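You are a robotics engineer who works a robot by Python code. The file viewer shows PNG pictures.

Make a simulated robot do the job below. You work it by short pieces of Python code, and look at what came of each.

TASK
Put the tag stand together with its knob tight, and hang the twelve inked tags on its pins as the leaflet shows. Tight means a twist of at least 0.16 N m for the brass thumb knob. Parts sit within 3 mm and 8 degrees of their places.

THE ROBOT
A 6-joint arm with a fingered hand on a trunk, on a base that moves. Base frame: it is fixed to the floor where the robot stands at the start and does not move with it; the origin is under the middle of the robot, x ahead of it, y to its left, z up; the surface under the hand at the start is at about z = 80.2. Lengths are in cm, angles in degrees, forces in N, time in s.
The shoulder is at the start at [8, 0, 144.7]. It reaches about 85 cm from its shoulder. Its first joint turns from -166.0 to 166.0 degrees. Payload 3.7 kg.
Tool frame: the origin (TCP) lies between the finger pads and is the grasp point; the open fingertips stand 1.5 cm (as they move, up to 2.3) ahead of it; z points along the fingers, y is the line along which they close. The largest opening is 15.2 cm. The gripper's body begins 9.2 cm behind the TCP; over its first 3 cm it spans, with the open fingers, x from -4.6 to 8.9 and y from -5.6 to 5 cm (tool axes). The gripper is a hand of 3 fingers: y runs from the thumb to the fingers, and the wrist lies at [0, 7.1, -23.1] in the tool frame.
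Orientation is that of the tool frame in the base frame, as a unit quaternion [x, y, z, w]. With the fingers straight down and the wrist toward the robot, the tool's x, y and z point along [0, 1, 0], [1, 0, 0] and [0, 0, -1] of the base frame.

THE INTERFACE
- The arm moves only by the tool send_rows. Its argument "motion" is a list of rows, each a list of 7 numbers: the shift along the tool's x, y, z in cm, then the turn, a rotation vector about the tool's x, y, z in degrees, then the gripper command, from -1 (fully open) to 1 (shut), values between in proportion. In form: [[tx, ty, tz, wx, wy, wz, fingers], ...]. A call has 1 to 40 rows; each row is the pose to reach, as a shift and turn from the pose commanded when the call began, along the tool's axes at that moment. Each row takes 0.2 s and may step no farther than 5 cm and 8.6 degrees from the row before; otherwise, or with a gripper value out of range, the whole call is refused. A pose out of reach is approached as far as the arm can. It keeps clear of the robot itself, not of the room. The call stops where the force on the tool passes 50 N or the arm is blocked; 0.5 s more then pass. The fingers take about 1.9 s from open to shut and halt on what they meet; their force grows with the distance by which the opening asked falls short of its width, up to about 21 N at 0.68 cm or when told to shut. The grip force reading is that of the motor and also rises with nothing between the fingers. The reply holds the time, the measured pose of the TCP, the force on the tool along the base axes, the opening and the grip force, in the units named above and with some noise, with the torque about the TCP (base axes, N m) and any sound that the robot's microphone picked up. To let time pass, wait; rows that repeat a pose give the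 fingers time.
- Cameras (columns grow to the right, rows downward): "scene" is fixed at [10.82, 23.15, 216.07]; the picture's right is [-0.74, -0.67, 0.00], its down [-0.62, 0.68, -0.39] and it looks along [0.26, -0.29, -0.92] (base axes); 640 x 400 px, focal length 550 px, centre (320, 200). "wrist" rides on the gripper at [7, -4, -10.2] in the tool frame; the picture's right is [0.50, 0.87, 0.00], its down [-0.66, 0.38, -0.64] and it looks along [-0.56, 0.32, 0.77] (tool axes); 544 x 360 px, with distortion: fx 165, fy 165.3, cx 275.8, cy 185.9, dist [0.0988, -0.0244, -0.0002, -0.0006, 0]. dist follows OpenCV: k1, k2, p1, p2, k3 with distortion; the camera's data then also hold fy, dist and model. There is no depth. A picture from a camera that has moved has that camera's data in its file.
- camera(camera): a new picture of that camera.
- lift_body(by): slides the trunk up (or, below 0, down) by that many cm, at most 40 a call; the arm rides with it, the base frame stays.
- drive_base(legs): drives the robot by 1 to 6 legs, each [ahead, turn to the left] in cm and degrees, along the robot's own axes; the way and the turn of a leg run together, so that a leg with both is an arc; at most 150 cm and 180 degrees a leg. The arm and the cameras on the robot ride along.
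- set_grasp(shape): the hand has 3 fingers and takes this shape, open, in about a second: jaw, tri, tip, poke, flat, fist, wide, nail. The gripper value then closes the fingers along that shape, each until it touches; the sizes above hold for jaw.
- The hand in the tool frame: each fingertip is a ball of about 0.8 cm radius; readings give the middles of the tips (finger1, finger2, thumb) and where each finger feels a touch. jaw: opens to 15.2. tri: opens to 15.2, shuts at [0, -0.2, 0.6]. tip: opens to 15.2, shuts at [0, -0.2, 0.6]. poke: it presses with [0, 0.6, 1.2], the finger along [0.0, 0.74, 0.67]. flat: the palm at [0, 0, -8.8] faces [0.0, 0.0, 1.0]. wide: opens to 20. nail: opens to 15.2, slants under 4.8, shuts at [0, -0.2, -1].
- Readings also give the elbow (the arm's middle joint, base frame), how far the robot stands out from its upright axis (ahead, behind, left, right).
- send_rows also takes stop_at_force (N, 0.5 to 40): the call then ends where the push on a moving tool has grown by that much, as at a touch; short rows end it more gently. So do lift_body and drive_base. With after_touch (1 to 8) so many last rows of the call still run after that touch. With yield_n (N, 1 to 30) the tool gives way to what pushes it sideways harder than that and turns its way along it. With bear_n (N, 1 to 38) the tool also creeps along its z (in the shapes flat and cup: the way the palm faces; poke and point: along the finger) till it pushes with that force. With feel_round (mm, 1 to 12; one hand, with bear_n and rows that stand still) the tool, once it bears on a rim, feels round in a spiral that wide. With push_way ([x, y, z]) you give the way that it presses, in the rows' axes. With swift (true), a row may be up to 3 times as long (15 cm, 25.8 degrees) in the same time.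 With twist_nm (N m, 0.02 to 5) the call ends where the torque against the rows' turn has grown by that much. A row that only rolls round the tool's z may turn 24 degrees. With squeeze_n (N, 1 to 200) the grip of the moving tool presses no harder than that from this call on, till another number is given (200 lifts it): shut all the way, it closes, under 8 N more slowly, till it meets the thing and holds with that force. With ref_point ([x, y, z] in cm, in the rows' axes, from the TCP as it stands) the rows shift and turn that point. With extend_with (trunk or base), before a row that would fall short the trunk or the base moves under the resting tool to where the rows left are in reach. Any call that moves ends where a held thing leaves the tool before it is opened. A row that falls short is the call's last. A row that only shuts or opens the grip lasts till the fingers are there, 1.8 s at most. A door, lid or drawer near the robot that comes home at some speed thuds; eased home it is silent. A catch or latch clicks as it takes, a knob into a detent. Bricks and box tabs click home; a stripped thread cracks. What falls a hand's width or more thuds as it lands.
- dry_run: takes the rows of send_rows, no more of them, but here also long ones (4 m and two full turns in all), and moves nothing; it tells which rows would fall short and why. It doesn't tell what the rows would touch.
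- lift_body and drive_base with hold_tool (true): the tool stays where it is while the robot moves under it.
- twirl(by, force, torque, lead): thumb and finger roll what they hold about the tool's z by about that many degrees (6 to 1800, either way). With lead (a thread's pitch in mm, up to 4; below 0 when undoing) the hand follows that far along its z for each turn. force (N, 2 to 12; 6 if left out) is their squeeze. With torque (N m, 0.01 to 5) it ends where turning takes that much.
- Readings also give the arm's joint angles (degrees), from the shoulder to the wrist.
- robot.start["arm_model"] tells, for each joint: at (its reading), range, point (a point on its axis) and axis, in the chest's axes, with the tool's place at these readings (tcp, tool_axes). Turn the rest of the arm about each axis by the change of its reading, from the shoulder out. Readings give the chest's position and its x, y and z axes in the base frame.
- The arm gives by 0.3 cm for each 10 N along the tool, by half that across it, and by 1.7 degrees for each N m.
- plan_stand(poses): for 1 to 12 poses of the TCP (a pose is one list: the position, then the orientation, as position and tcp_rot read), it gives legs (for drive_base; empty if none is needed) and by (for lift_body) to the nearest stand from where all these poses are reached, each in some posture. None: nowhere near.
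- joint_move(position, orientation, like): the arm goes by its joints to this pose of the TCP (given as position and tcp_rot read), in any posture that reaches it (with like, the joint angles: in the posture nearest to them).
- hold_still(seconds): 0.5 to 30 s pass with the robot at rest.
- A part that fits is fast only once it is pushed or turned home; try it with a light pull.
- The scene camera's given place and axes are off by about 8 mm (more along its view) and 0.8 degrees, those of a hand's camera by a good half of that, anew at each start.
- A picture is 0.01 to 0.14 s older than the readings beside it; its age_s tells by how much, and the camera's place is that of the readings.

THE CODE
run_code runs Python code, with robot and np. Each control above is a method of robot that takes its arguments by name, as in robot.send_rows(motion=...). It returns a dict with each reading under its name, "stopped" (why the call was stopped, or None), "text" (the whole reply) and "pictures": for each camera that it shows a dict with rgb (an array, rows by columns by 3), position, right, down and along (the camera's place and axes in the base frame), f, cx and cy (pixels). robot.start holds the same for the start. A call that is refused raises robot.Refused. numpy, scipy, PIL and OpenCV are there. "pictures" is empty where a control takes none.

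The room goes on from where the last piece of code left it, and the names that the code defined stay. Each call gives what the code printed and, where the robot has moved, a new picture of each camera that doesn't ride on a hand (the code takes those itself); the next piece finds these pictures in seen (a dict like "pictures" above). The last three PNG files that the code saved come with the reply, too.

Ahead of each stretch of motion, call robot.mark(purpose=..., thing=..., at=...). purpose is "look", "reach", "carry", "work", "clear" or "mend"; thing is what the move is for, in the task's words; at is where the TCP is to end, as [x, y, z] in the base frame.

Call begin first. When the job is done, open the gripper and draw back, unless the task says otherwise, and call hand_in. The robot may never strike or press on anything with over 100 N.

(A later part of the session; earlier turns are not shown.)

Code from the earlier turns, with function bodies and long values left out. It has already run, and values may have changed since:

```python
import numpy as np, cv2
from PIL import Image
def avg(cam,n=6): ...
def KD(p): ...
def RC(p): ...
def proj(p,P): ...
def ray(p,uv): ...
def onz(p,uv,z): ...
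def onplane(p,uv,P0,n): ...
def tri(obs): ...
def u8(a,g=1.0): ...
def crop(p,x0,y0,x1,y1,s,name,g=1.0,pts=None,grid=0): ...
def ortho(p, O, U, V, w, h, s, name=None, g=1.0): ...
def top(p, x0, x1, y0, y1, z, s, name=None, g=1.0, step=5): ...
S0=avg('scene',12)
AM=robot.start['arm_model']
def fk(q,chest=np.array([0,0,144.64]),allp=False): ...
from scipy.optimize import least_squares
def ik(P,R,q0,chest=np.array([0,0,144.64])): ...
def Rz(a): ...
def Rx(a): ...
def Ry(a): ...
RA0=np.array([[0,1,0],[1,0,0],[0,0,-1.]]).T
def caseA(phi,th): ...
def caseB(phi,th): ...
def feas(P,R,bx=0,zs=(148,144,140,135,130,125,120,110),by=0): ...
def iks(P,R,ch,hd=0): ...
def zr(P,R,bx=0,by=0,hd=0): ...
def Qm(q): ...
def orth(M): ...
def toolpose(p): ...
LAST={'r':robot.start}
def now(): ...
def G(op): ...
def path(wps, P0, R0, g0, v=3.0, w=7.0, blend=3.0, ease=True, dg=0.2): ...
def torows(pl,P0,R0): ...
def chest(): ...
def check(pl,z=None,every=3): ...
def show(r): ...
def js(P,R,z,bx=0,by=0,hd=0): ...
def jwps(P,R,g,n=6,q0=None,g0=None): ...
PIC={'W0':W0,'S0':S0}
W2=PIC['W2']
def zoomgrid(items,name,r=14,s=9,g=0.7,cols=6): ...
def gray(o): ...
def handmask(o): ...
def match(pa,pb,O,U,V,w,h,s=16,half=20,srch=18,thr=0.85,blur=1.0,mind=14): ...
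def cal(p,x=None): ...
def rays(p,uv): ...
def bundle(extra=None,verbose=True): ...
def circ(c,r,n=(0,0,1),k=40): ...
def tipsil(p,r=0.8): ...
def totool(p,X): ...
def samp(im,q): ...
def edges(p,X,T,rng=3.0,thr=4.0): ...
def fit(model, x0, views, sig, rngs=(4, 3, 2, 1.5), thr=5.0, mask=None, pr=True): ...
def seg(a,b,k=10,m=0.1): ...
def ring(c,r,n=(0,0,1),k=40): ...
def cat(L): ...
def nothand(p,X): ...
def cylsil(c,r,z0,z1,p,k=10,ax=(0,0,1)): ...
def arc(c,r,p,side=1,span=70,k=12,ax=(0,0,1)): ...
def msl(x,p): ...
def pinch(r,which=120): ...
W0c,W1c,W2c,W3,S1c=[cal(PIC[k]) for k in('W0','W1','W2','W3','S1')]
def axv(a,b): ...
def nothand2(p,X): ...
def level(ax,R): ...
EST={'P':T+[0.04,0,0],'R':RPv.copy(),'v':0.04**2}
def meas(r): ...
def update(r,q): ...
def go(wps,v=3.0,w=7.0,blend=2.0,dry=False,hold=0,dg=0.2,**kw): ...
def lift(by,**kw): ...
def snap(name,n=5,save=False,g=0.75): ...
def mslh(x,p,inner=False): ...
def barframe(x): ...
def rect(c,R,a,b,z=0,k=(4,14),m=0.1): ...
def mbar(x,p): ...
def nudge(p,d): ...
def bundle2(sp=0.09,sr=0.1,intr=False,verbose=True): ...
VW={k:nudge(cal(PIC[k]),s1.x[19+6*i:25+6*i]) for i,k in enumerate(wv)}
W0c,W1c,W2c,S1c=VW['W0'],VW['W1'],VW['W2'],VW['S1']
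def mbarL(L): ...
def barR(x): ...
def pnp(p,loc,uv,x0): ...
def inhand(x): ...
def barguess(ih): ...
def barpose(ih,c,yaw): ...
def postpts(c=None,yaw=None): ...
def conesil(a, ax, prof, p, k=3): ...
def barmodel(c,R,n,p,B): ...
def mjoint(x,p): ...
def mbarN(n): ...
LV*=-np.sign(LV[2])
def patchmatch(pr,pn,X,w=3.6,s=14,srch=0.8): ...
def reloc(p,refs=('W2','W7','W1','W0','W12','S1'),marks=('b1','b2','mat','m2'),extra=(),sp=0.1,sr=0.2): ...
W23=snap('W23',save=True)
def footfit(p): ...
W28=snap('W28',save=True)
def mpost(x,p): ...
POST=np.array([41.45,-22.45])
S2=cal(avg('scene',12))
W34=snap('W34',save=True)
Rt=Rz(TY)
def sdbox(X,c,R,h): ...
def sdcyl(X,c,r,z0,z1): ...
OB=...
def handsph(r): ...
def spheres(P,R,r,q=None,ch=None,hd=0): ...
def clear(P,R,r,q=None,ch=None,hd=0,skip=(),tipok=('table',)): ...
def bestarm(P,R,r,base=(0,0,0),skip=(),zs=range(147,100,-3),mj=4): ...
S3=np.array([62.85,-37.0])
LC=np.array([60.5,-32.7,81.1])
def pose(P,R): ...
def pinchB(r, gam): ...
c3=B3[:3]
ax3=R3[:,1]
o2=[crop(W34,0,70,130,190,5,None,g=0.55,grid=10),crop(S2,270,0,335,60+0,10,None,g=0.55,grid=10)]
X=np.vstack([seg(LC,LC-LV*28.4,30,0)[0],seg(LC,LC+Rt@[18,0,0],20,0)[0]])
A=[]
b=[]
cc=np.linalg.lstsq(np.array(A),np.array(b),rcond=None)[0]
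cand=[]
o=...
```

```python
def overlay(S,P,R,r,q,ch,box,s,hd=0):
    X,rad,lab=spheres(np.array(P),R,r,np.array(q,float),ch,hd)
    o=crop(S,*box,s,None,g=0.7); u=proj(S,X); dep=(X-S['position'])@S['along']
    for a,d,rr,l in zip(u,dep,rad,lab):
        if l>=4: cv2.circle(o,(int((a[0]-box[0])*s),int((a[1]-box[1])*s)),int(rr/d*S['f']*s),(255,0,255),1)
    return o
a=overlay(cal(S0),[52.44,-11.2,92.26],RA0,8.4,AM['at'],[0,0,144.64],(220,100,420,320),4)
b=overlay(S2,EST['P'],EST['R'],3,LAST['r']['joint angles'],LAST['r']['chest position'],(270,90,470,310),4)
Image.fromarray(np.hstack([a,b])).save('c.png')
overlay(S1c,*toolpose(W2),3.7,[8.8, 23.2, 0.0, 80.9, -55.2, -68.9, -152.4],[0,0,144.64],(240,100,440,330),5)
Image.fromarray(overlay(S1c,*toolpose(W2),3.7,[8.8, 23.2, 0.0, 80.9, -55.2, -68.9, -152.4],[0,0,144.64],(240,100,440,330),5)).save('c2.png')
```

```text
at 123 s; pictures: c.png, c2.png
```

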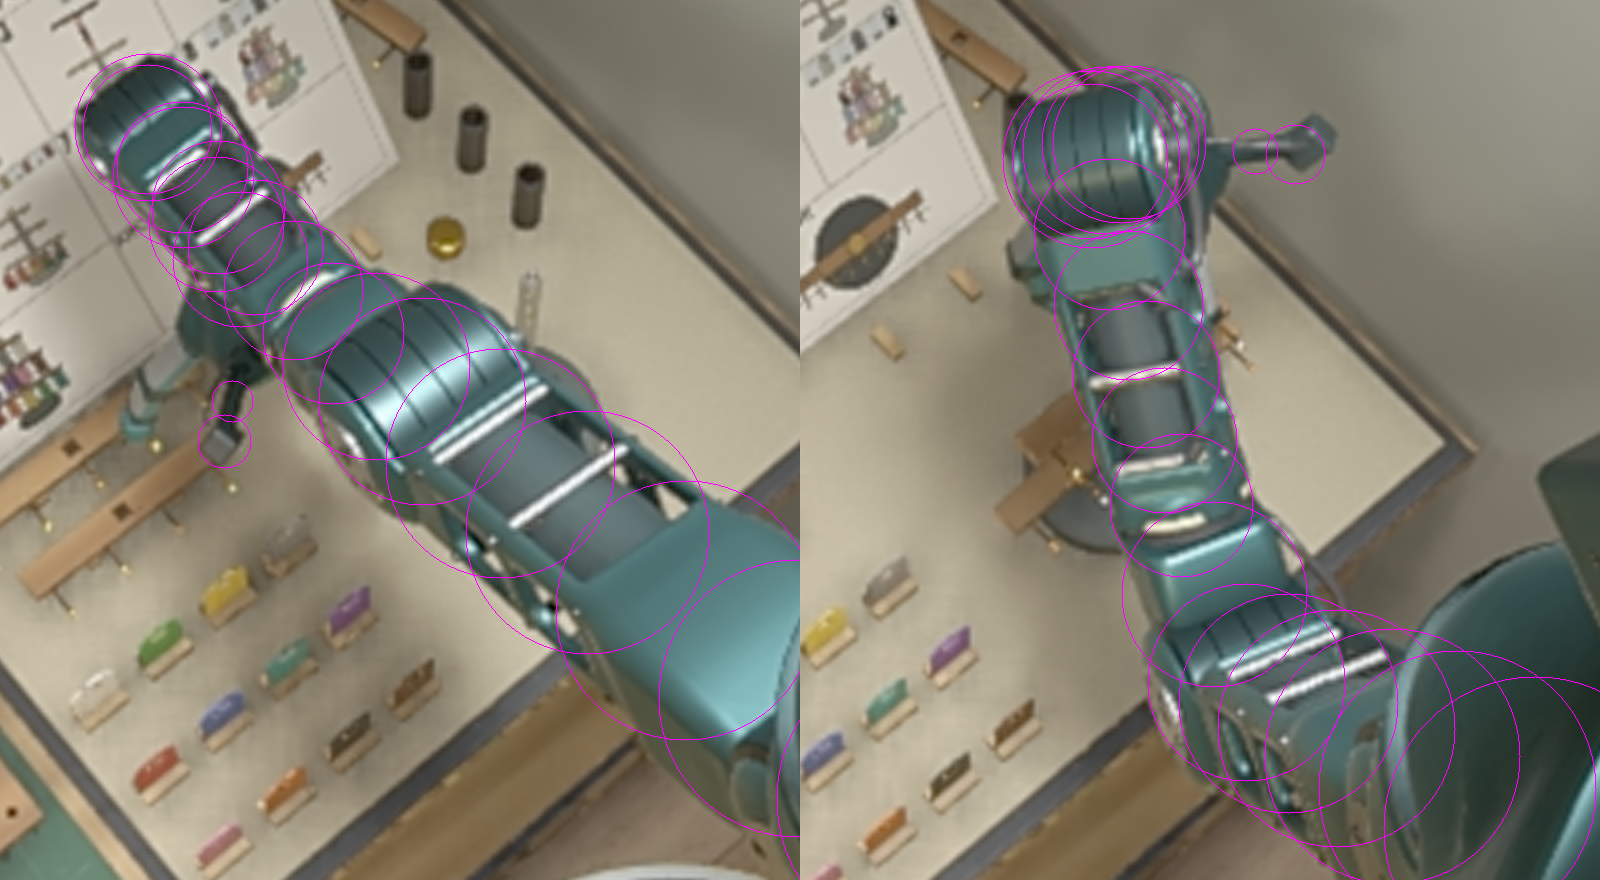

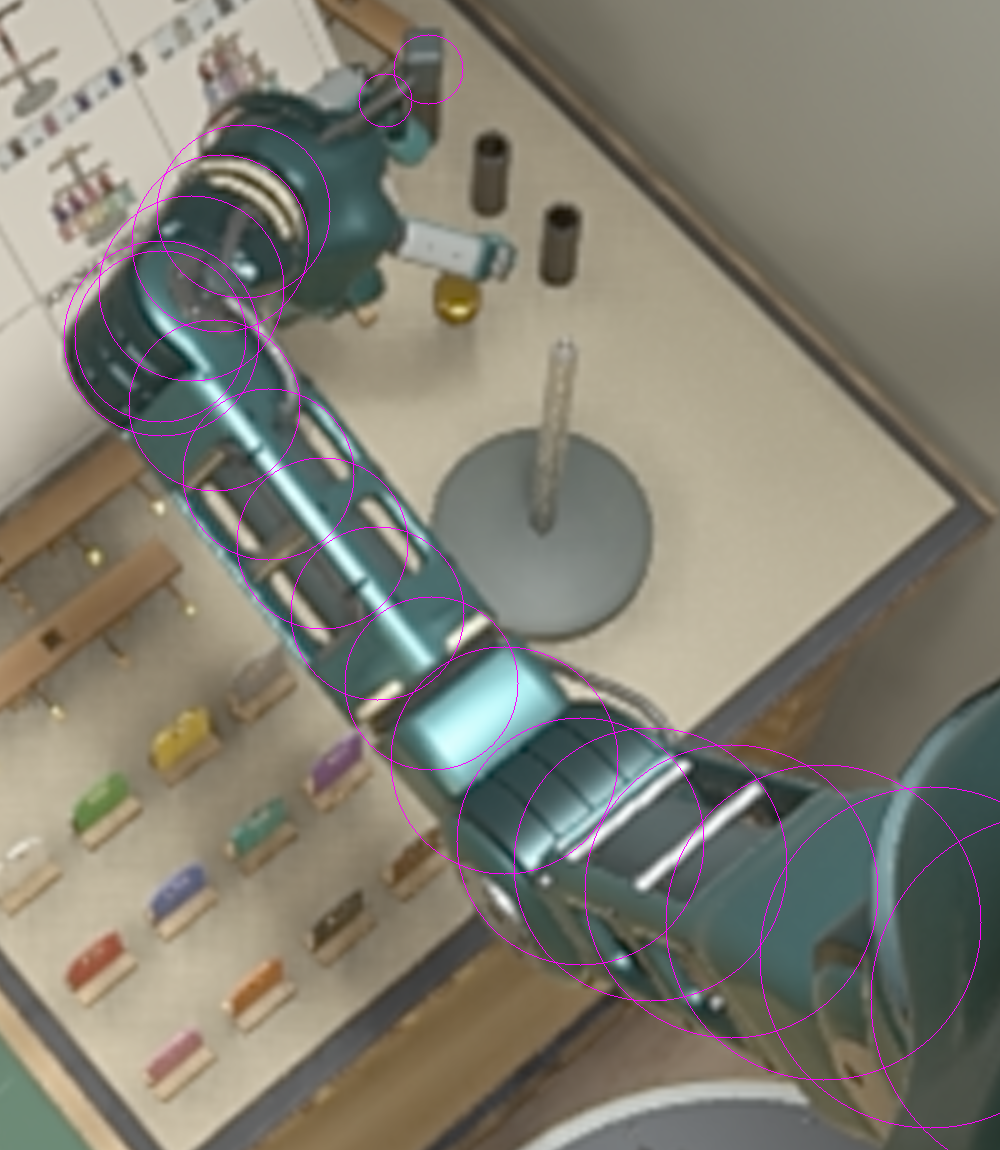

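```python
X=np.vstack([circ([1.4,0,28],24.6,k=90),seg([-8,-30.4,8],[8,-30.4,8],9,0)[0],seg([-8,30.4,8],[8,30.4,8],9,0)[0]])
a=crop(W28,330,130,460,280,5,None,g=0.5,pts=X); b=crop(VW['W11'],370,130,500,280,5,None,g=0.5,pts=X)
Image.fromarray(np.hstack([a,b])).save('c.png')
crop(W34,300,0,544,140,6,'c2.png',g=0.5,pts=X)
crop(S2,300,140,640,400,4,'c3.png',g=0.45,pts=X)
```

```text
at 123 s; pictures: c.png, c2.png, c3.png
```

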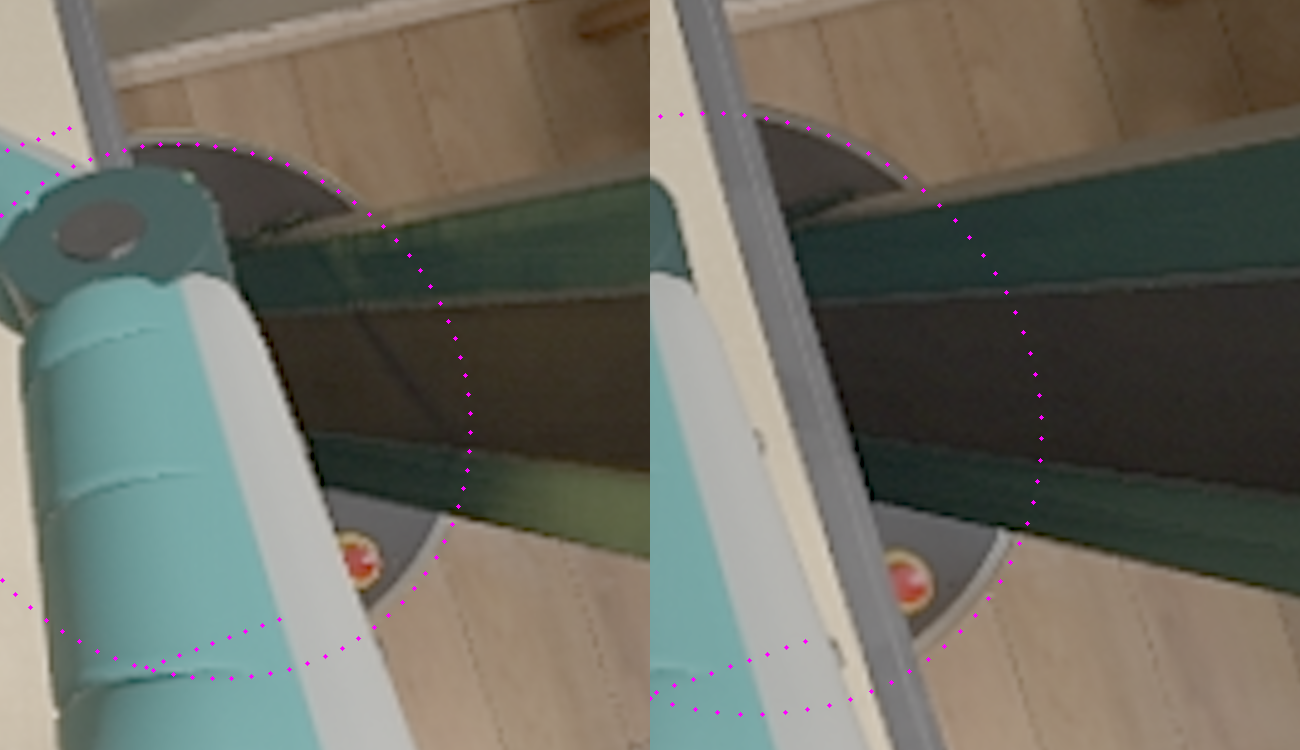

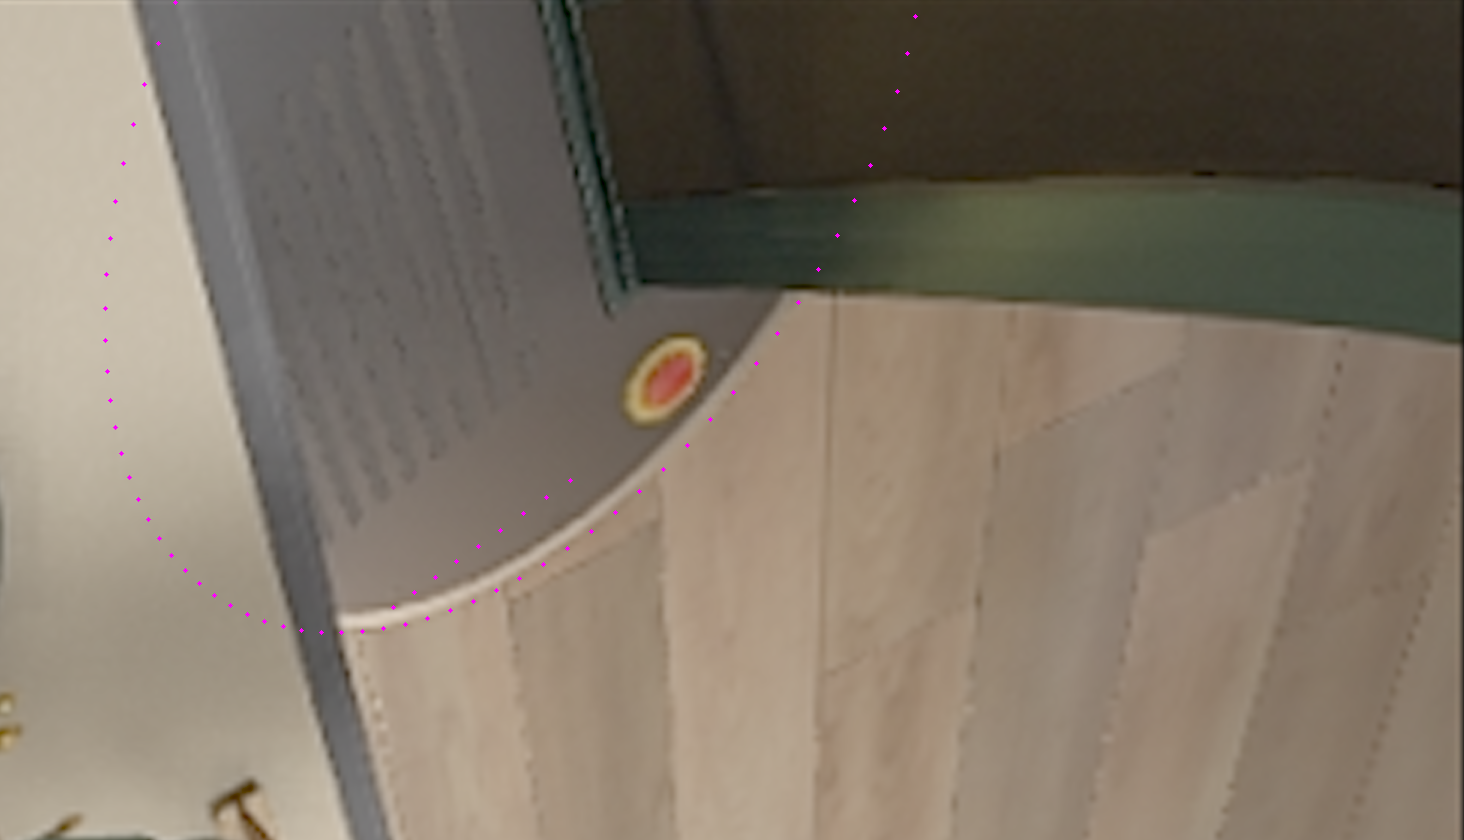

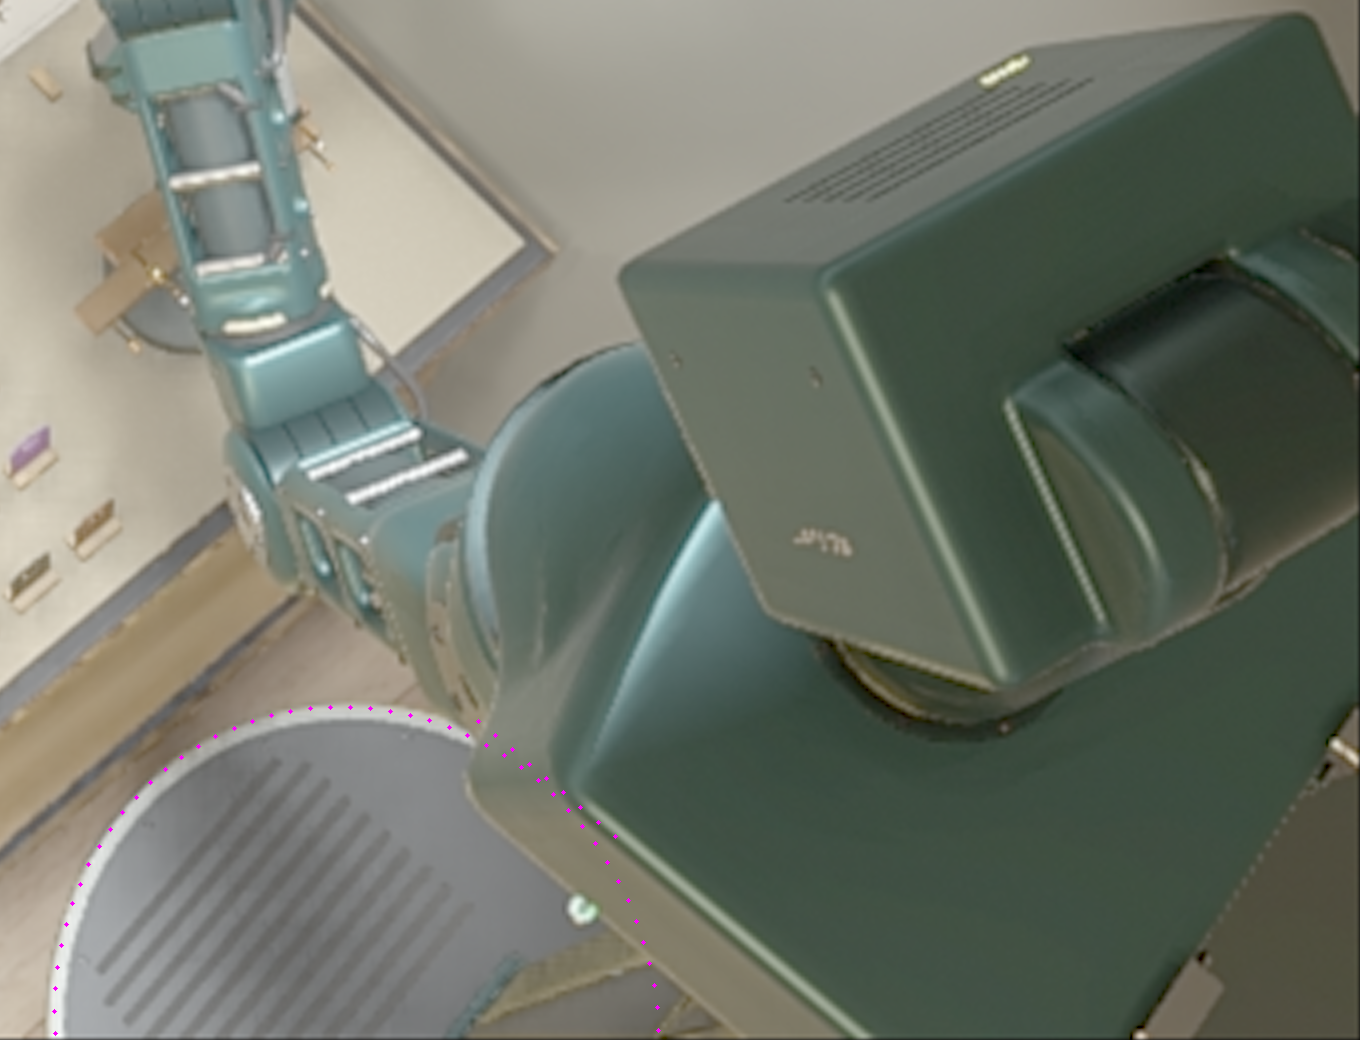

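```python
def neg(o): return [a for a in o if a[2][5]<60 and a[2][4]<0]
for base in [(1.7,-9.8,-35),(1.7,-9.8,-45),(1.7,-9.8,-55),(1.7,-9.8,-65)]:
    print('BASE',base)
    for th in(30,34,38,42):
      for s,dl in((1.2,-3),(1.2,3),(-1.2,-5)):
        R=caseA(181.7+dl,-th)@Rz(120); P=c3+ax3*s+[0,0,-.25]-R@pinch(2.05,120)
        c=clear(P,R,2.4,skip=('sleeve3',))
        o=neg(bestarm(P,R,2.4,base,('sleeve3','wall','leaflet','table','pegs','prop'),zs=range(147,100,-1)))
        R2=caseA(180+82.3,-th)@Rz(120); oo=[]
        for z in(106.8,104.2):
            P2=np.r_[POST,z]+Rt@[0,s,0]-R2@pinch(2.05,120)
            oo.append(neg(bestarm(P2,R2,2.4,base,('post',),mj=1)))
        print(th,s,dl,c,o[0] if o else None,'|',(oo[0][0][0],[a[1] for a in oo[0]],oo[0][0][2]) if oo[0] else None)
```

```text
BASE (1.7, -9.8, -35)
30 1.2 -3 (0.8, 'wall/thumb') ((-2.2, 'post/elbow'), 112, [-16, 74, 21, -31, -78, -67]) | ((8.2, 'wall/cam'), [147, 144], [-7, 9, 126, 17, -103, -152])
30 1.2 3 (0.5, 'wall/thumb') ((-1.4, 'post/elbow'), 114, [-15, 72, 21, -29, -74, -72]) | ((8.2, 'wall/cam'), [147, 144], [-7, 9, 126, 17, -103, -152])
30 -1.2 -5 (0.6, 'wall/thumb') ((-0.1, 'post/elbow'), 122, [-15, 64, 22, -32, -71, -61]) | ((5.8, 'wall/cam'), [147, 144], [-3, 10, 124, 20, -104, -155])
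34 1.2 -3 (0.8, 'wall/thumb') ((-0.6, 'post/elbow'), 119, [-15, 66, 23, -31, -70, -62]) | ((7.8, 'wall/cam'), [147, 144], [-4, 9, 124, 22, -103, -152])
34 1.2 3 (0.5, 'wall/thumb') ((0.0, 'post/elbow'), 120, [-14, 65, 22, -29, -65, -68]) | ((7.8, 'wall/cam'), [147, 144], [-4, 9, 124, 22, -103, -152])
34 -1.2 -5 (0.5, 'wall/thumb') ((0.9, 'post/elbow'), 126, [-15, 60, 19, -33, -63, -55]) | ((5.4, 'wall/cam'), [147, 144], [0, 10, 122, 24, -103, -155])
38 1.2 -3 (0.8, 'wall/thumb') ((-0.6, 'post/elbow'), 123, [-15, 61, 23, -31, -62, -58]) | ((6.9, 'wall/wrist'), [147, 144], [-2, 9, 122, 27, -102, -151])
38 1.2 3 (0.4, 'wall/thumb') ((-0.2, 'post/elbow'), 123, [-14, 60, 26, -28, -60, -66]) | ((6.9, 'wall/wrist'), [147, 144], [-2, 9, 122, 27, -102, -151])
38 -1.2 -5 (0.5, 'wall/thumb') ((0.1, 'post/elbow'), 128, [-14, 54, 26, -33, -60, -54]) | ((4.5, 'wall/wrist'), [147, 144], [2, 11, 120, 28, -103, -154])
42 1.2 -3 (0.8, 'wall/thumb') ((-0.1, 'post/elbow'), 126, [-14, 58, 22, -32, -55, -53]) | ((5.5, 'wall/wrist'), [147, 144, 141], [1, 9, 119, 31, -102, -151])
42 1.2 3 (0.4, 'wall/thumb') ((0.5, 'post/elbow'), 126, [-13, 57, 24, -28, -52, -62]) | ((5.5, 'wall/wrist'), [147, 144, 141], [1, 9, 119, 31, -102, -151])
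42 -1.2 -5 (0.5, 'wall/thumb') ((0.6, 'post/elbow'), 130, [-14, 51, 27, -33, -54, -51]) | ((3.1, 'wall/wrist'), [147, 144, 141], [4, 11, 117, 33, -103, -154])
BASE (1.7, -9.8, -45)
30 1.2 -3 (0.8, 'wall/thumb') ((-2.0, 'post/elbow'), 105, [-27, 82, 18, -30, -84, -68]) | ((8.2, 'wall/cam'), [147, 144], [-20, 9, 125, 16, -103, -150])
30 1.2 3 (0.5, 'wall/thumb') ((-1.2, 'post/elbow'), 110, [-26, 76, 21, -29, -78, -73]) | ((8.2, 'wall/cam'), [147, 144], [-20, 9, 125, 16, -103, -150])
30 -1.2 -5 (0.6, 'wall/thumb') ((-0.3, 'post/elbow'), 120, [-27, 65, 23, -32, -74, -61]) | ((5.8, 'wall/cam'), [147, 144], [-15, 10, 124, 18, -103, -154])
34 1.2 -3 (0.8, 'wall/thumb') ((-0.6, 'post/elbow'), 117, [-27, 68, 22, -31, -72, -62]) | ((7.8, 'wall/cam'), [147, 144], [-17, 9, 123, 21, -102, -150])
34 1.2 3 (0.5, 'wall/thumb') ((0.2, 'post/elbow'), 118, [-26, 67, 23, -29, -67, -68]) | ((7.8, 'wall/cam'), [147, 144], [-17, 9, 123, 21, -102, -150])
34 -1.2 -5 (0.5, 'wall/thumb') ((-0.1, 'post/elbow'), 124, [-26, 60, 25, -32, -68, -57]) | ((5.4, 'wall/cam'), [147, 144], [-13, 10, 122, 23, -103, -153])
38 1.2 -3 (0.8, 'wall/thumb') ((0.1, 'post/elbow'), 122, [-26, 64, 19, -32, -62, -56]) | ((6.9, 'wall/wrist'), [147, 144, 141], [-14, 9, 121, 25, -101, -150])
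38 1.2 3 (0.4, 'wall/thumb') ((0.3, 'post/elbow'), 122, [-25, 62, 24, -28, -61, -65]) | ((6.9, 'wall/wrist'), [147, 144, 141], [-14, 9, 121, 25, -101, -150])
38 -1.2 -5 (0.5, 'wall/thumb') ((0.4, 'post/elbow'), 127, [-26, 56, 26, -33, -62, -53]) | ((4.5, 'wall/wrist'), [147, 144, 141], [-10, 11, 119, 27, -102, -153])
42 1.2 -3 (0.8, 'wall/thumb') ((0.3, 'post/elbow'), 125, [-26, 60, 20, -33, -55, -52]) | ((5.5, 'wall/wrist'), [147, 144, 141], [-12, 9, 119, 30, -101, -150])
42 1.2 3 (0.4, 'wall/thumb') ((0.8, 'post/elbow'), 125, [-24, 58, 23, -29, -53, -61]) | ((5.5, 'wall/wrist'), [147, 144, 141], [-12, 9, 119, 30, -101, -150])
42 -1.2 -5 (0.5, 'wall/thumb') ((0.7, 'post/elbow'), 129, [-25, 52, 28, -33, -56, -50]) | ((3.1, 'wall/wrist'), [147, 144, 141], [-8, 11, 117, 31, -102, -153])
BASE (1.7, -9.8, -55)
30 1.2 -3 (0.8, 'wall/thumb') None | ((8.2, 'wall/cam'), [147, 144], [-32, 10, 124, 15, -102, -149])
30 1.2 3 (0.5, 'wall/thumb') None | ((8.2, 'wall/cam'), [147, 144], [-32, 10, 124, 15, -102, -149])
30 -1.2 -5 (0.6, 'wall/thumb') ((-0.2, 'post/elbow'), 117, [-38, 69, 22, -32, -77, -61]) | ((5.8, 'wall/cam'), [147, 144], [-28, 11, 122, 17, -102, -152])
34 1.2 -3 (0.8, 'wall/thumb') ((-0.5, 'post/elbow'), 113, [-38, 72, 22, -30, -75, -63]) | ((7.8, 'wall/cam'), [147, 144, 141], [-29, 10, 122, 19, -101, -148])
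34 1.2 3 (0.5, 'wall/thumb') ((0.4, 'post/elbow'), 115, [-37, 71, 20, -29, -69, -67]) | ((7.8, 'wall/cam'), [147, 144, 141], [-29, 10, 122, 19, -101, -148])
34 -1.2 -5 (0.5, 'wall/thumb') ((0.0, 'post/elbow'), 122, [-37, 62, 24, -32, -70, -57]) | ((5.4, 'wall/cam'), [147, 144, 141], [-25, 11, 121, 22, -102, -152])
38 1.2 -3 (0.8, 'wall/thumb') ((-0.2, 'post/elbow'), 119, [-37, 65, 23, -31, -67, -58]) | ((6.9, 'wall/wrist'), [147, 144, 141], [-27, 10, 120, 24, -100, -148])
38 1.2 3 (0.4, 'wall/thumb') ((0.6, 'post/elbow'), 120, [-36, 65, 22, -29, -62, -64]) | ((6.9, 'wall/wrist'), [147, 144, 141], [-27, 10, 120, 24, -100, -148])
38 -1.2 -5 (0.5, 'wall/thumb') ((1.4, 'post/elbow'), 126, [-37, 60, 18, -34, -60, -50]) | ((4.5, 'wall/wrist'), [147, 144, 141], [-23, 11, 118, 26, -101, -151])
42 1.2 -3 (0.8, 'wall/thumb') ((0.3, 'post/elbow'), 123, [-37, 61, 21, -32, -58, -52]) | ((5.5, 'wall/wrist'), [147, 144, 141], [-24, 10, 118, 28, -100, -148])
42 1.2 3 (0.4, 'wall/thumb') ((0.9, 'post/elbow'), 123, [-35, 60, 24, -28, -56, -61]) | ((5.5, 'wall/wrist'), [147, 144, 141], [-24, 10, 118, 28, -100, -148])
42 -1.2 -5 (0.5, 'wall/thumb') ((1.3, 'post/elbow'), 128, [-37, 55, 24, -34, -56, -48]) | ((3.1, 'wall/wrist'), [147, 144, 141], [-20, 11, 116, 30, -101, -151])
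BASE (1.7, -9.8, -65)
30 1.2 -3 (0.8, 'wall/thumb') None | ((8.2, 'wall/cam'), [147, 144, 141], [-44, 11, 122, 13, -101, -148])
30 1.2 3 (0.5, 'wall/thumb') None | ((8.2, 'wall/cam'), [147, 144, 141], [-44, 11, 122, 13, -101, -148])
30 -1.2 -5 (0.6, 'wall/thumb') ((-0.3, 'post/elbow'), 111, [-49, 75, 22, -32, -82, -63]) | ((5.8, 'wall/cam'), [147, 144, 141], [-40, 12, 121, 16, -101, -151])
34 1.2 -3 (0.8, 'wall/thumb') None | ((7.8, 'wall/cam'), [147, 144, 141], [-41, 11, 121, 18, -100, -147])
34 1.2 3 (0.5, 'wall/thumb') ((0.2, 'post/elbow'), 107, [-48, 79, 20, -28, -76, -70]) | ((7.8, 'wall/cam'), [147, 144, 141], [-41, 11, 121, 18, -100, -147])
34 -1.2 -5 (0.5, 'wall/thumb') ((0.2, 'post/elbow'), 119, [-48, 66, 22, -32, -72, -57]) | ((5.4, 'wall/cam'), [147, 144, 141], [-37, 12, 119, 20, -101, -150])
38 1.2 -3 (0.8, 'wall/thumb') ((-0.2, 'post/elbow'), 115, [-48, 69, 23, -31, -71, -59]) | ((6.9, 'wall/wrist'), [147, 144, 141], [-39, 11, 119, 23, -99, -147])
38 1.2 3 (0.4, 'wall/thumb') ((0.6, 'post/elbow'), 116, [-47, 68, 24, -28, -67, -65]) | ((6.9, 'wall/wrist'), [147, 144, 141], [-39, 11, 119, 23, -99, -147])
38 -1.2 -5 (0.5, 'wall/thumb') ((0.6, 'post/elbow'), 123, [-48, 61, 23, -33, -65, -53]) | ((4.5, 'wall/wrist'), [147, 144, 141], [-35, 12, 117, 25, -100, -150])
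42 1.2 -3 (0.8, 'wall/thumb') ((0.3, 'post/elbow'), 120, [-48, 64, 22, -32, -62, -54]) | ((5.5, 'wall/wrist'), [147, 144, 141], [-36, 11, 117, 27, -98, -147])
42 1.2 3 (0.4, 'wall/thumb') ((1.0, 'post/elbow'), 120, [-47, 62, 26, -28, -60, -62]) | ((5.5, 'wall/wrist'), [147, 144, 141], [-36, 11, 117, 27, -98, -147])
42 -1.2 -5 (0.5, 'wall/thumb') ((1.4, 'post/elbow'), 126, [-48, 57, 23, -34, -58, -48]) | ((3.1, 'wall/wrist'), [147, 144, 141], [-33, 12, 115, 29, -99, -150])
at 123 s; pictures: none, as the robot has not moved
```

```python
for base in [(2.0,-9.8,-50),(2.0,-9.8,-58)]:
    print('BASE',base)
    res=[]
    for th in(0,4,8):
      for gam in((0,120,-120) if th else (0,)):
        for phi in range(-180,180,10 if th==0 else 15):
            R=caseA(phi,th)@Rz(gam); P=np.r_[S3,86.3]-R@np.array([0,0,.6])
            c=clear(P,R,2.4,skip=('sleeve3','pegs'))
            if c[0]<0.2: continue
            o=bestarm(P,R,2.4,base,('sleeve3','pegs'),zs=range(147,100,-2))
            if o: res.append((o[0][0],th,gam,phi,o[0][1],o[0][2]))
    for a in sorted(res,key=lambda a:-a[0][0])[:12]: print('  ',a)
    for th in(42,46,50):
      for s,dl in((1.0,0),(-1.1,-2),(-1.1,-6)):
        R=caseA(181.7+dl,-th)@Rz(120); P=c3+ax3*s+[0,0,-.25]-R@pinch(2.05,120)
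        c=clear(P,R,2.4,skip=('sleeve3',))
        o=neg(bestarm(P,R,2.4,base,('sleeve3','wall','leaflet','table','pegs','prop'),zs=range(147,100,-1)))
        print(th,s,dl,c,o[0] if o else None)
    for psi in range(-180,180,30):
        R=caseA(psi,0); print(psi,[ (z,js([*POST,111.5],R,z,*base)) for z in(147.8,)],js([*POST,103.2],R,147.8,*base))
```

```text
BASE (2.0, -9.8, -50)
   ((1.7, 'leaflet/f1'), 8, 0, 60, 117, [-33, 75, 21, -32, -102, -82])
   ((1.7, 'leaflet/f2'), 8, 0, 75, 123, [-33, 69, 22, -32, -89, -92])
   ((1.5, 'wall/cam'), 4, 120, -60, 141, [-28, 48, 24, 22, -34, 142])
   ((1.4, 'leaflet/thumb'), 0, 0, -170, 137, [-25, 50, 31, 29, -50, 133])
   ((1.4, 'leaflet/f2'), 4, 0, 75, 123, [-34, 69, 21, -36, -90, -90])
   ((1.4, 'leaflet/thumb'), 8, 120, -60, 141, [-29, 42, 36, 17, -36, 146])
   ((1.1, 'post/elbow'), 0, 0, 70, 119, [-36, 72, 22, -40, -97, -88])
   ((1.1, 'wall/cam'), 8, 0, -180, 133, [-28, 57, 26, 14, -54, 152])
   ((1.0, 'wall/cam'), 4, 0, -180, 135, [-27, 51, 33, 17, -52, 151])
   ((1.0, 'post/elbow'), 8, -120, -60, 123, [-38, 66, 24, -44, -98, -73])
   ((0.9, 'wall/cam'), 0, 0, -180, 139, [-27, 51, 25, 23, -40, 143])
   ((0.9, 'leaflet/thumb'), 4, 0, -165, 135, [-26, 56, 23, 28, -53, 129])
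42 1.0 0 (0.5, 'wall/thumb') ((0.4, 'post/elbow'), 125, [-30, 57, 25, -30, -56, -57])
42 -1.1 -2 (0.3, 'wall/thumb') ((1.3, 'post/elbow'), 129, [-30, 52, 27, -32, -54, -53])
42 -1.1 -6 (0.6, 'wall/thumb') ((1.0, 'post/elbow'), 129, [-31, 53, 25, -35, -56, -48])
46 1.0 0 (0.5, 'wall/thumb') ((0.8, 'post/elbow'), 127, [-30, 54, 26, -31, -50, -54])
46 -1.1 -2 (0.3, 'wall/thumb') ((1.8, 'post/fore'), 131, [-30, 50, 24, -34, -47, -48])
46 -1.1 -6 (0.6, 'wall/thumb') ((1.3, 'post/fore'), 131, [-31, 52, 22, -37, -49, -42])
50 1.0 0 (0.5, 'wall/thumb') ((1.7, 'post/elbow'), 129, [-29, 53, 21, -34, -42, -48])
50 -1.1 -2 (0.3, 'wall/thumb') ((1.9, 'post/fore'), 132, [-29, 48, 26, -35, -42, -45])
50 -1.1 -6 (0.6, 'wall/thumb') ((1.2, 'post/fore'), 132, [-30, 48, 24, -39, -45, -39])
-180 [(147.8, '       --        ')] 123,   8, -86, 169
-150 [(147.8, '129,  31,-111, 150')] 119,  29, -95, 141
-120 [(147.8, '       --        ')] 113,  42,-110, 117
-90 [(147.8, '       --        ')]        --        
-60 [(147.8, '       --        ')]        --        
-30 [(147.8, '       --        ')]        --        
0 [(147.8, '       --        ')]        --        
30 [(147.8, '       --        ')]        --        
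60 [(147.8, '       --        ')]        --        
90 [(147.8, '       --        ')] 110, -45,-114,-111
120 [(147.8, '128, -37,-114,-145')] 118, -34, -99,-134
150 [(147.8, '133, -15,-106,-165')] 123, -15, -88,-160
BASE (2.0, -9.8, -58)
   ((1.7, 'leaflet/f2'), 8, 0, 75, 119, [-42, 73, 22, -32, -93, -94])
   ((1.5, 'wall/cam'), 4, 120, -60, 139, [-37, 47, 32, 18, -39, 147])
   ((1.4, 'leaflet/thumb'), 0, 0, -170, 137, [-34, 54, 22, 30, -45, 131])
   ((1.4, 'leaflet/f2'), 4, 0, 75, 119, [-43, 73, 21, -36, -93, -92])
   ((1.4, 'leaflet/thumb'), 8, 120, -60, 141, [-38, 45, 30, 17, -32, 146])
   ((1.1, 'wall/cam'), 8, 0, -180, 131, [-37, 58, 28, 13, -57, 155])
   ((1.0, 'wall/cam'), 4, 0, -180, 135, [-36, 55, 26, 17, -48, 150])
   ((0.9, 'wall/cam'), 0, 0, -180, 137, [-36, 50, 31, 20, -45, 148])
   ((0.9, 'leaflet/thumb'), 4, 0, -165, 133, [-35, 56, 28, 26, -57, 133])
   ((0.8, 'wall/wrist'), 4, -120, 75, 135, [-32, 54, 26, 36, -53, 125])
   ((0.8, 'leaflet/thumb'), 8, 0, -165, 131, [-36, 63, 18, 23, -56, 135])
   ((0.7, 'leaflet/thumb'), 4, 120, -45, 139, [-35, 52, 21, 35, -42, 120])
42 1.0 0 (0.5, 'wall/thumb') ((1.1, 'post/elbow'), 124, [-39, 61, 19, -32, -55, -55])
42 -1.1 -2 (0.3, 'wall/thumb') ((1.6, 'post/elbow'), 128, [-39, 54, 25, -33, -55, -52])
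42 -1.1 -6 (0.6, 'wall/thumb') ((1.5, 'post/elbow'), 128, [-40, 56, 21, -35, -56, -46])
46 1.0 0 (0.5, 'wall/thumb') ((1.2, 'post/elbow'), 126, [-39, 56, 23, -32, -50, -52])
46 -1.1 -2 (0.3, 'wall/thumb') ((2.1, 'post/fore'), 130, [-39, 52, 22, -35, -48, -47])
46 -1.1 -6 (0.6, 'wall/thumb') ((1.6, 'post/fore'), 130, [-40, 54, 19, -38, -49, -40])
50 1.0 0 (0.5, 'wall/thumb') ((1.6, 'post/elbow'), 127, [-38, 52, 28, -31, -47, -51])
50 -1.1 -2 (0.3, 'wall/thumb') ((2.2, 'post/fore'), 131, [-38, 49, 25, -35, -43, -45])
50 -1.1 -6 (0.6, 'wall/thumb') ((1.5, 'post/fore'), 131, [-39, 50, 23, -39, -46, -38])
-180 [(147.8, '       --        ')] 122,   7, -86, 170
-150 [(147.8, '128,  30,-110, 151')] 118,  28, -94, 142
-120 [(147.8, '       --        ')] 111,  42,-109, 118
-90 [(147.8, '       --        ')]        --        
-60 [(147.8, '       --        ')]        --        
-30 [(147.8, '       --        ')]        --        
0 [(147.8, '       --        ')]        --        
30 [(147.8, '       --        ')]        --        
60 [(147.8, '       --        ')]        --        
90 [(147.8, '       --        ')]        --        
120 [(147.8, '126, -37,-114,-144')] 116, -34, -99,-133
150 [(147.8, '131, -16,-106,-164')] 121, -16, -88,-159
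at 123 s; pictures: none, as the robot has not moved
```

```python
S3=cal(avg('scene',6))
crop(S3,0,0,640,400,2.4,'a.png',g=0.75)
w=snap('W35',5); crop(w,0,0,544,360,2.6,'b.png',g=0.75)
crop(VW['W12'],0,0,544,360,2.6,'c.png',g=0.75)
```

```text
at 123 s; pictures: a.png, b.png, c.png
```

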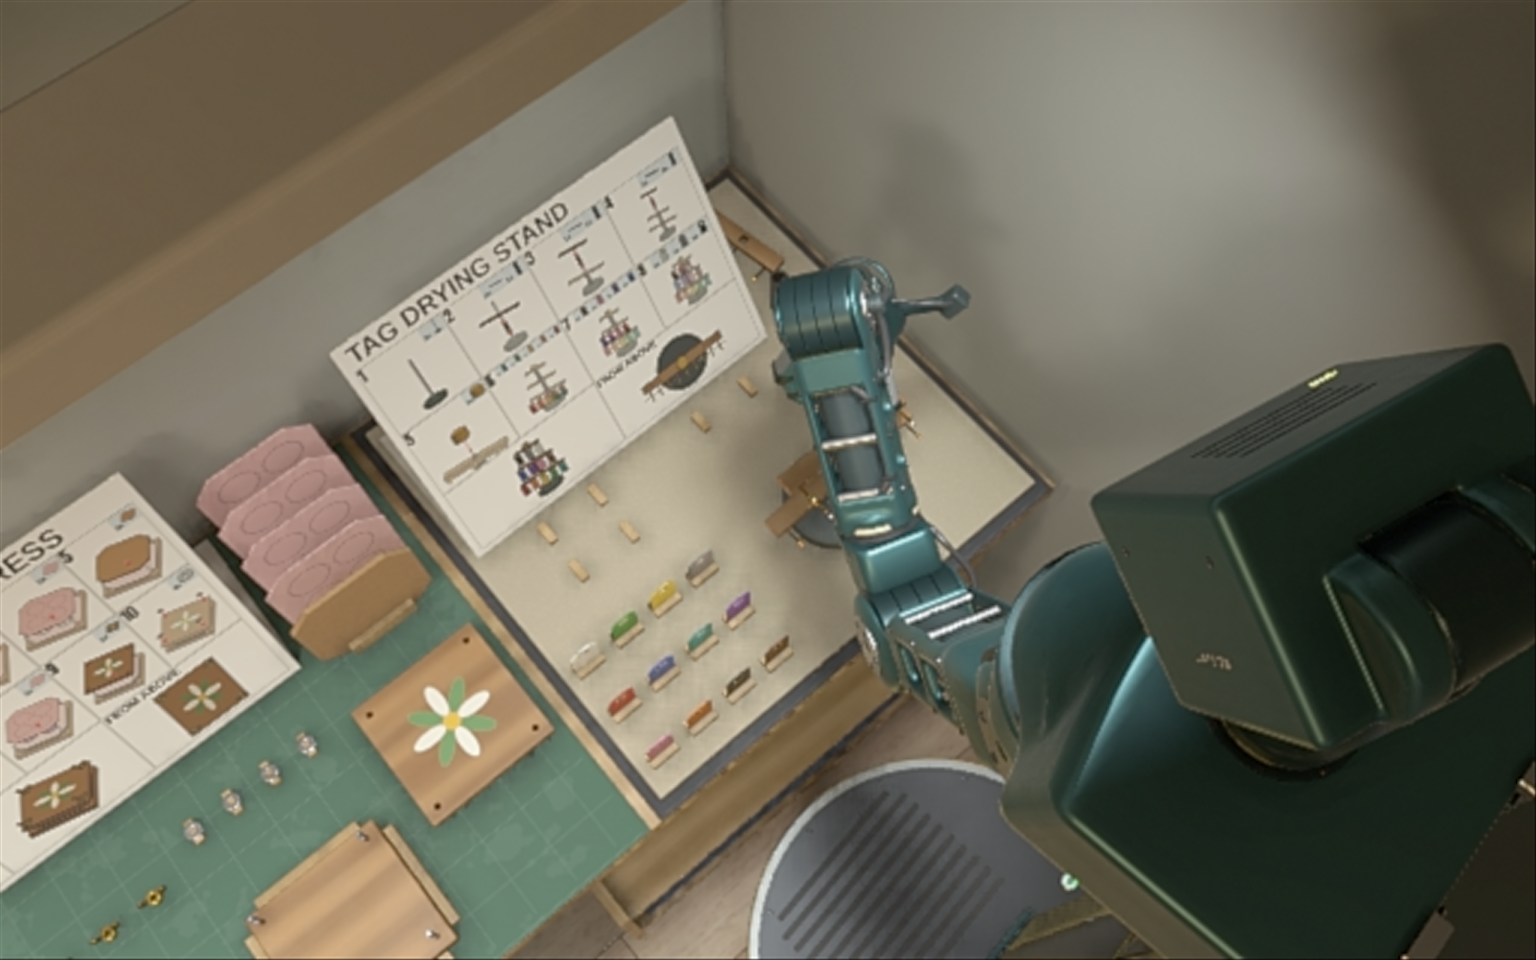

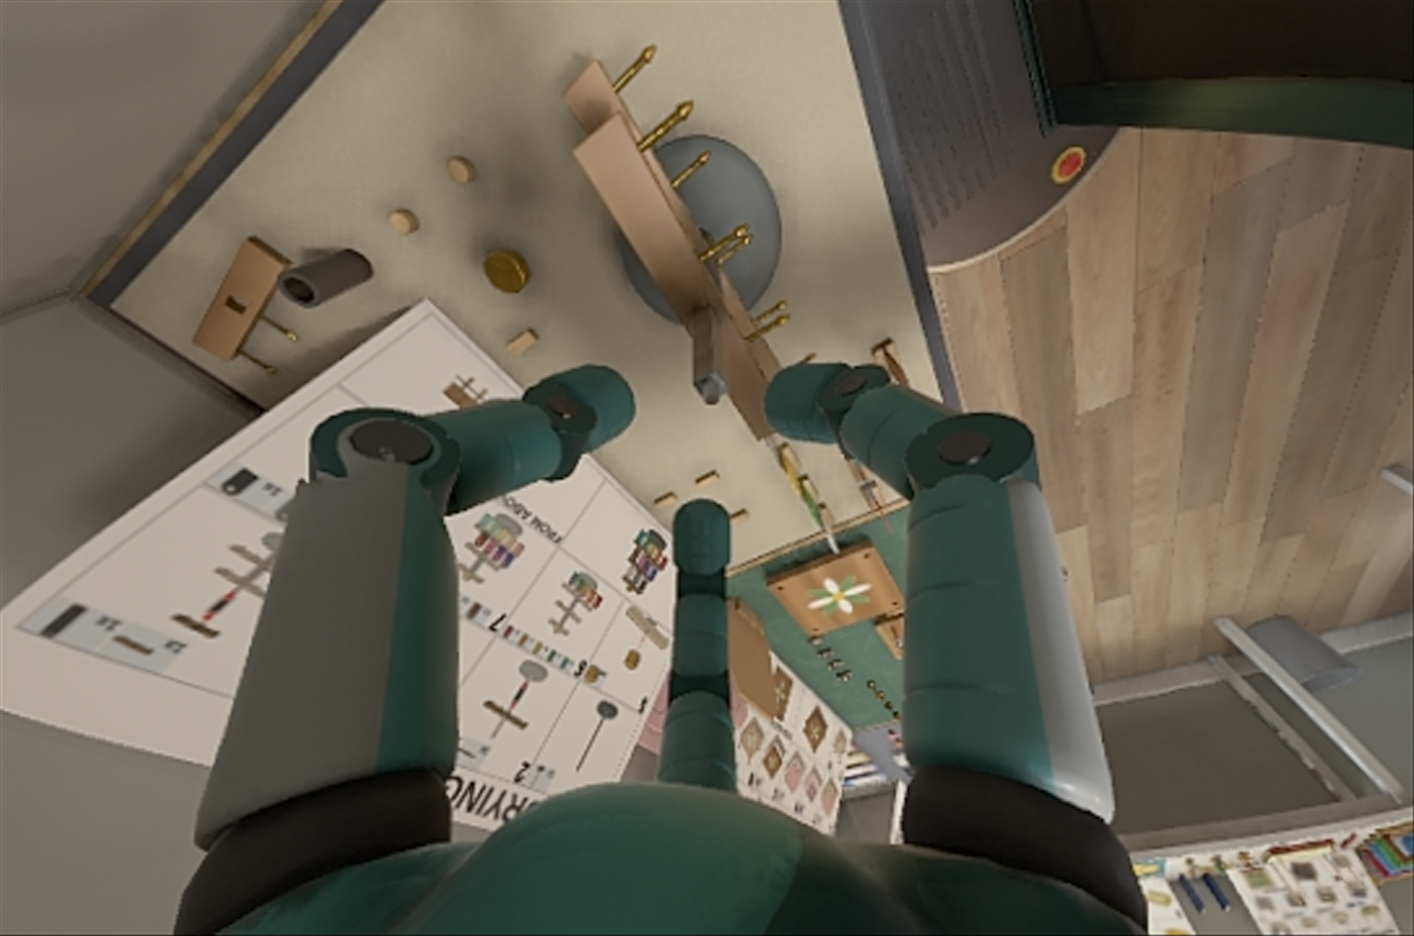

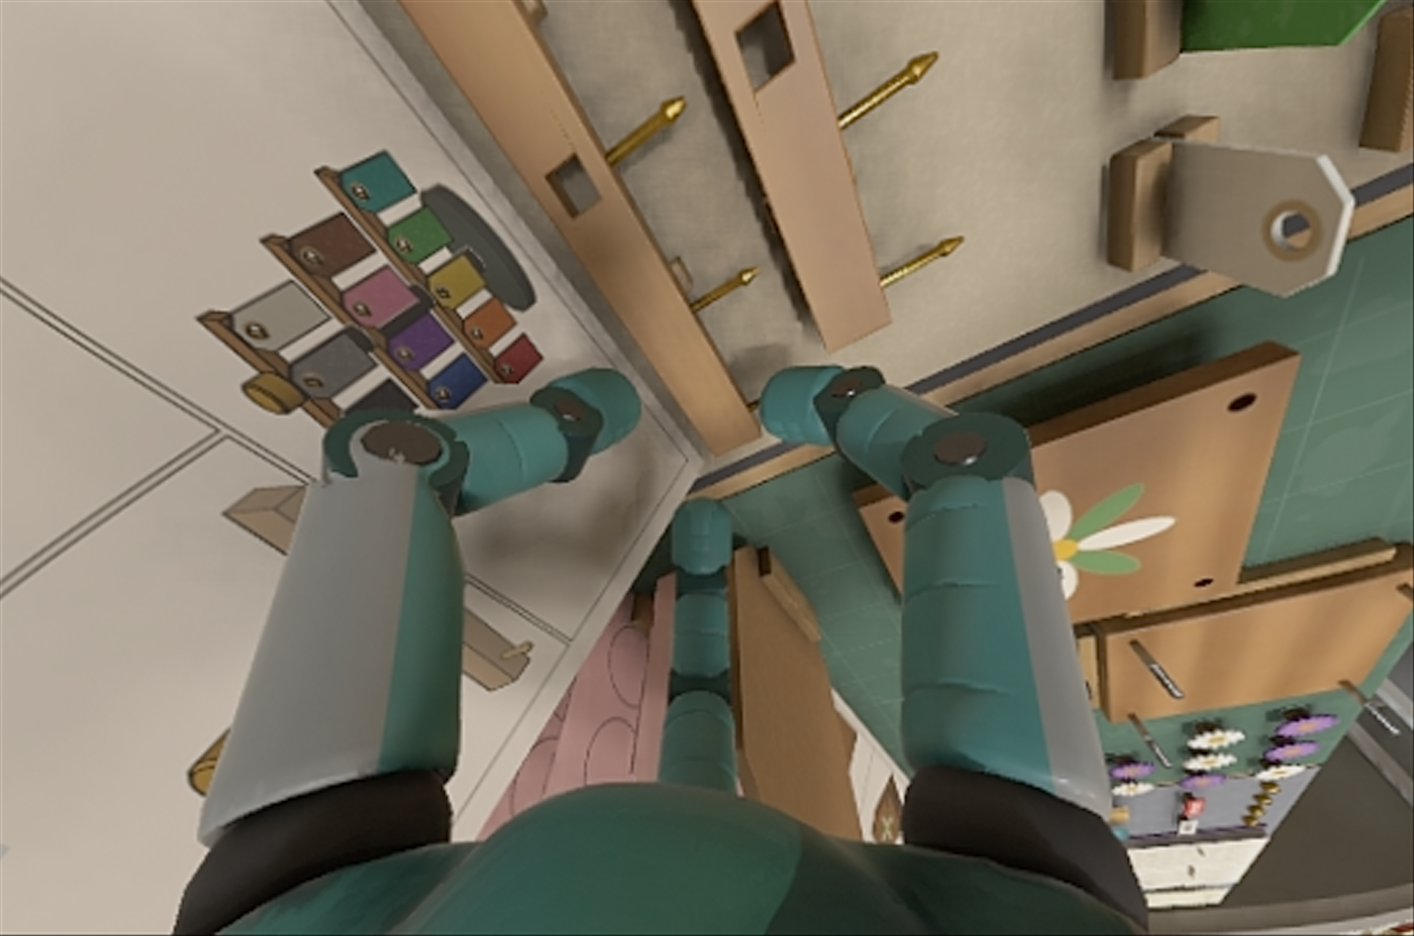

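```python
print(robot.start['text'][:1500])
S=S3
pts=[]
for z,r in[(20,25),(0,25)]:
    pass
o=crop(S,260,260,640,400,4,None,g=0.6)
# rim fit
uv=np.array([[751,940],[770,850],[830,785],[905,761],[985,768]])/2.4
def f(x): return [np.hypot(*(onz(S,u,x[0])[:2]-[-.14,.09]))-x[1] for u in uv]
s=least_squares(f,[20,25]); print(s.x,np.round(s.fun,2))
for z in(5,15,25,35): print(z,[round(np.hypot(*(onz(S,u,z)[:2]-[-.14,.09])),1) for u in uv])
Image.fromarray(o).save('a.png')
ims=[]
for k in['W0','W2','W5','W8','W17','W20','W25','W30','W33']:
    im=u8(PIC[k]['rgb'],0.7).copy(); cv2.putText(im,k,(5,15),0,.5,(255,255,0),1); ims.append(im)
Image.fromarray(np.vstack([np.hstack(ims[i:i+3]) for i in(0,3,6)])).save('b.png')
crop(cal(PIC['S0']),0,0,640,400,2.2,'c.png',g=0.7);
```

```text
time_s: 0.0
position: [52.31, -11.24, 92.29]
tcp_rot: [0.707, 0.707, 0.0, 0.0]
contact_force: [0.2, -0.3, 0.3]
moment: [0.04, -0.01, 0.01]
opening: 15.18
grasp_force: 0.1
shape: jaw
fingertips: [[7.31, 4.19, 0.6], [-7.28, 4.24, 0.54], [0.03, -8.33, 0.6]]
joint angles: [12.2, 49.3, 0.0, 26.8, -8.6, -115.2, -13.1]
elbow: [35.5, -6.04, 125.19]
trunk travel left (down, up): [-80.7, 3.3]
robot x, y, heading: [-0.14, 0.09, -0.2]
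stands out: [65.1, 26.8, 30.4, 30.4]
chest position: [0.0, -0.07, 144.64]
chest axes: [[1.0, 0.0, 0.0], [0.0, 1.0, 0.0], [0.0, 0.0, 1.0]]
[25.15307874 26.4920585 ] [-0.53  0.44  0.45 -0.16 -0.2 ]
5 [np.float64(26.3), np.float64(28.3), np.float64(29.5), np.float64(30.0), np.float64(30.9)]
15 [np.float64(26.1), np.float64(27.6), np.float64(28.2), np.float64(28.1), np.float64(28.6)]
25 [np.float64(26.0), np.float64(26.9), np.float64(27.0), np.float64(26.4), np.float64(26.3)]
35 [np.float64(25.8), np.float64(26.3), np.float64(25.8), np.float64(24.6), np.float64(24.1)]
at 123 s; pictures: a.png, b.png, c.png
```

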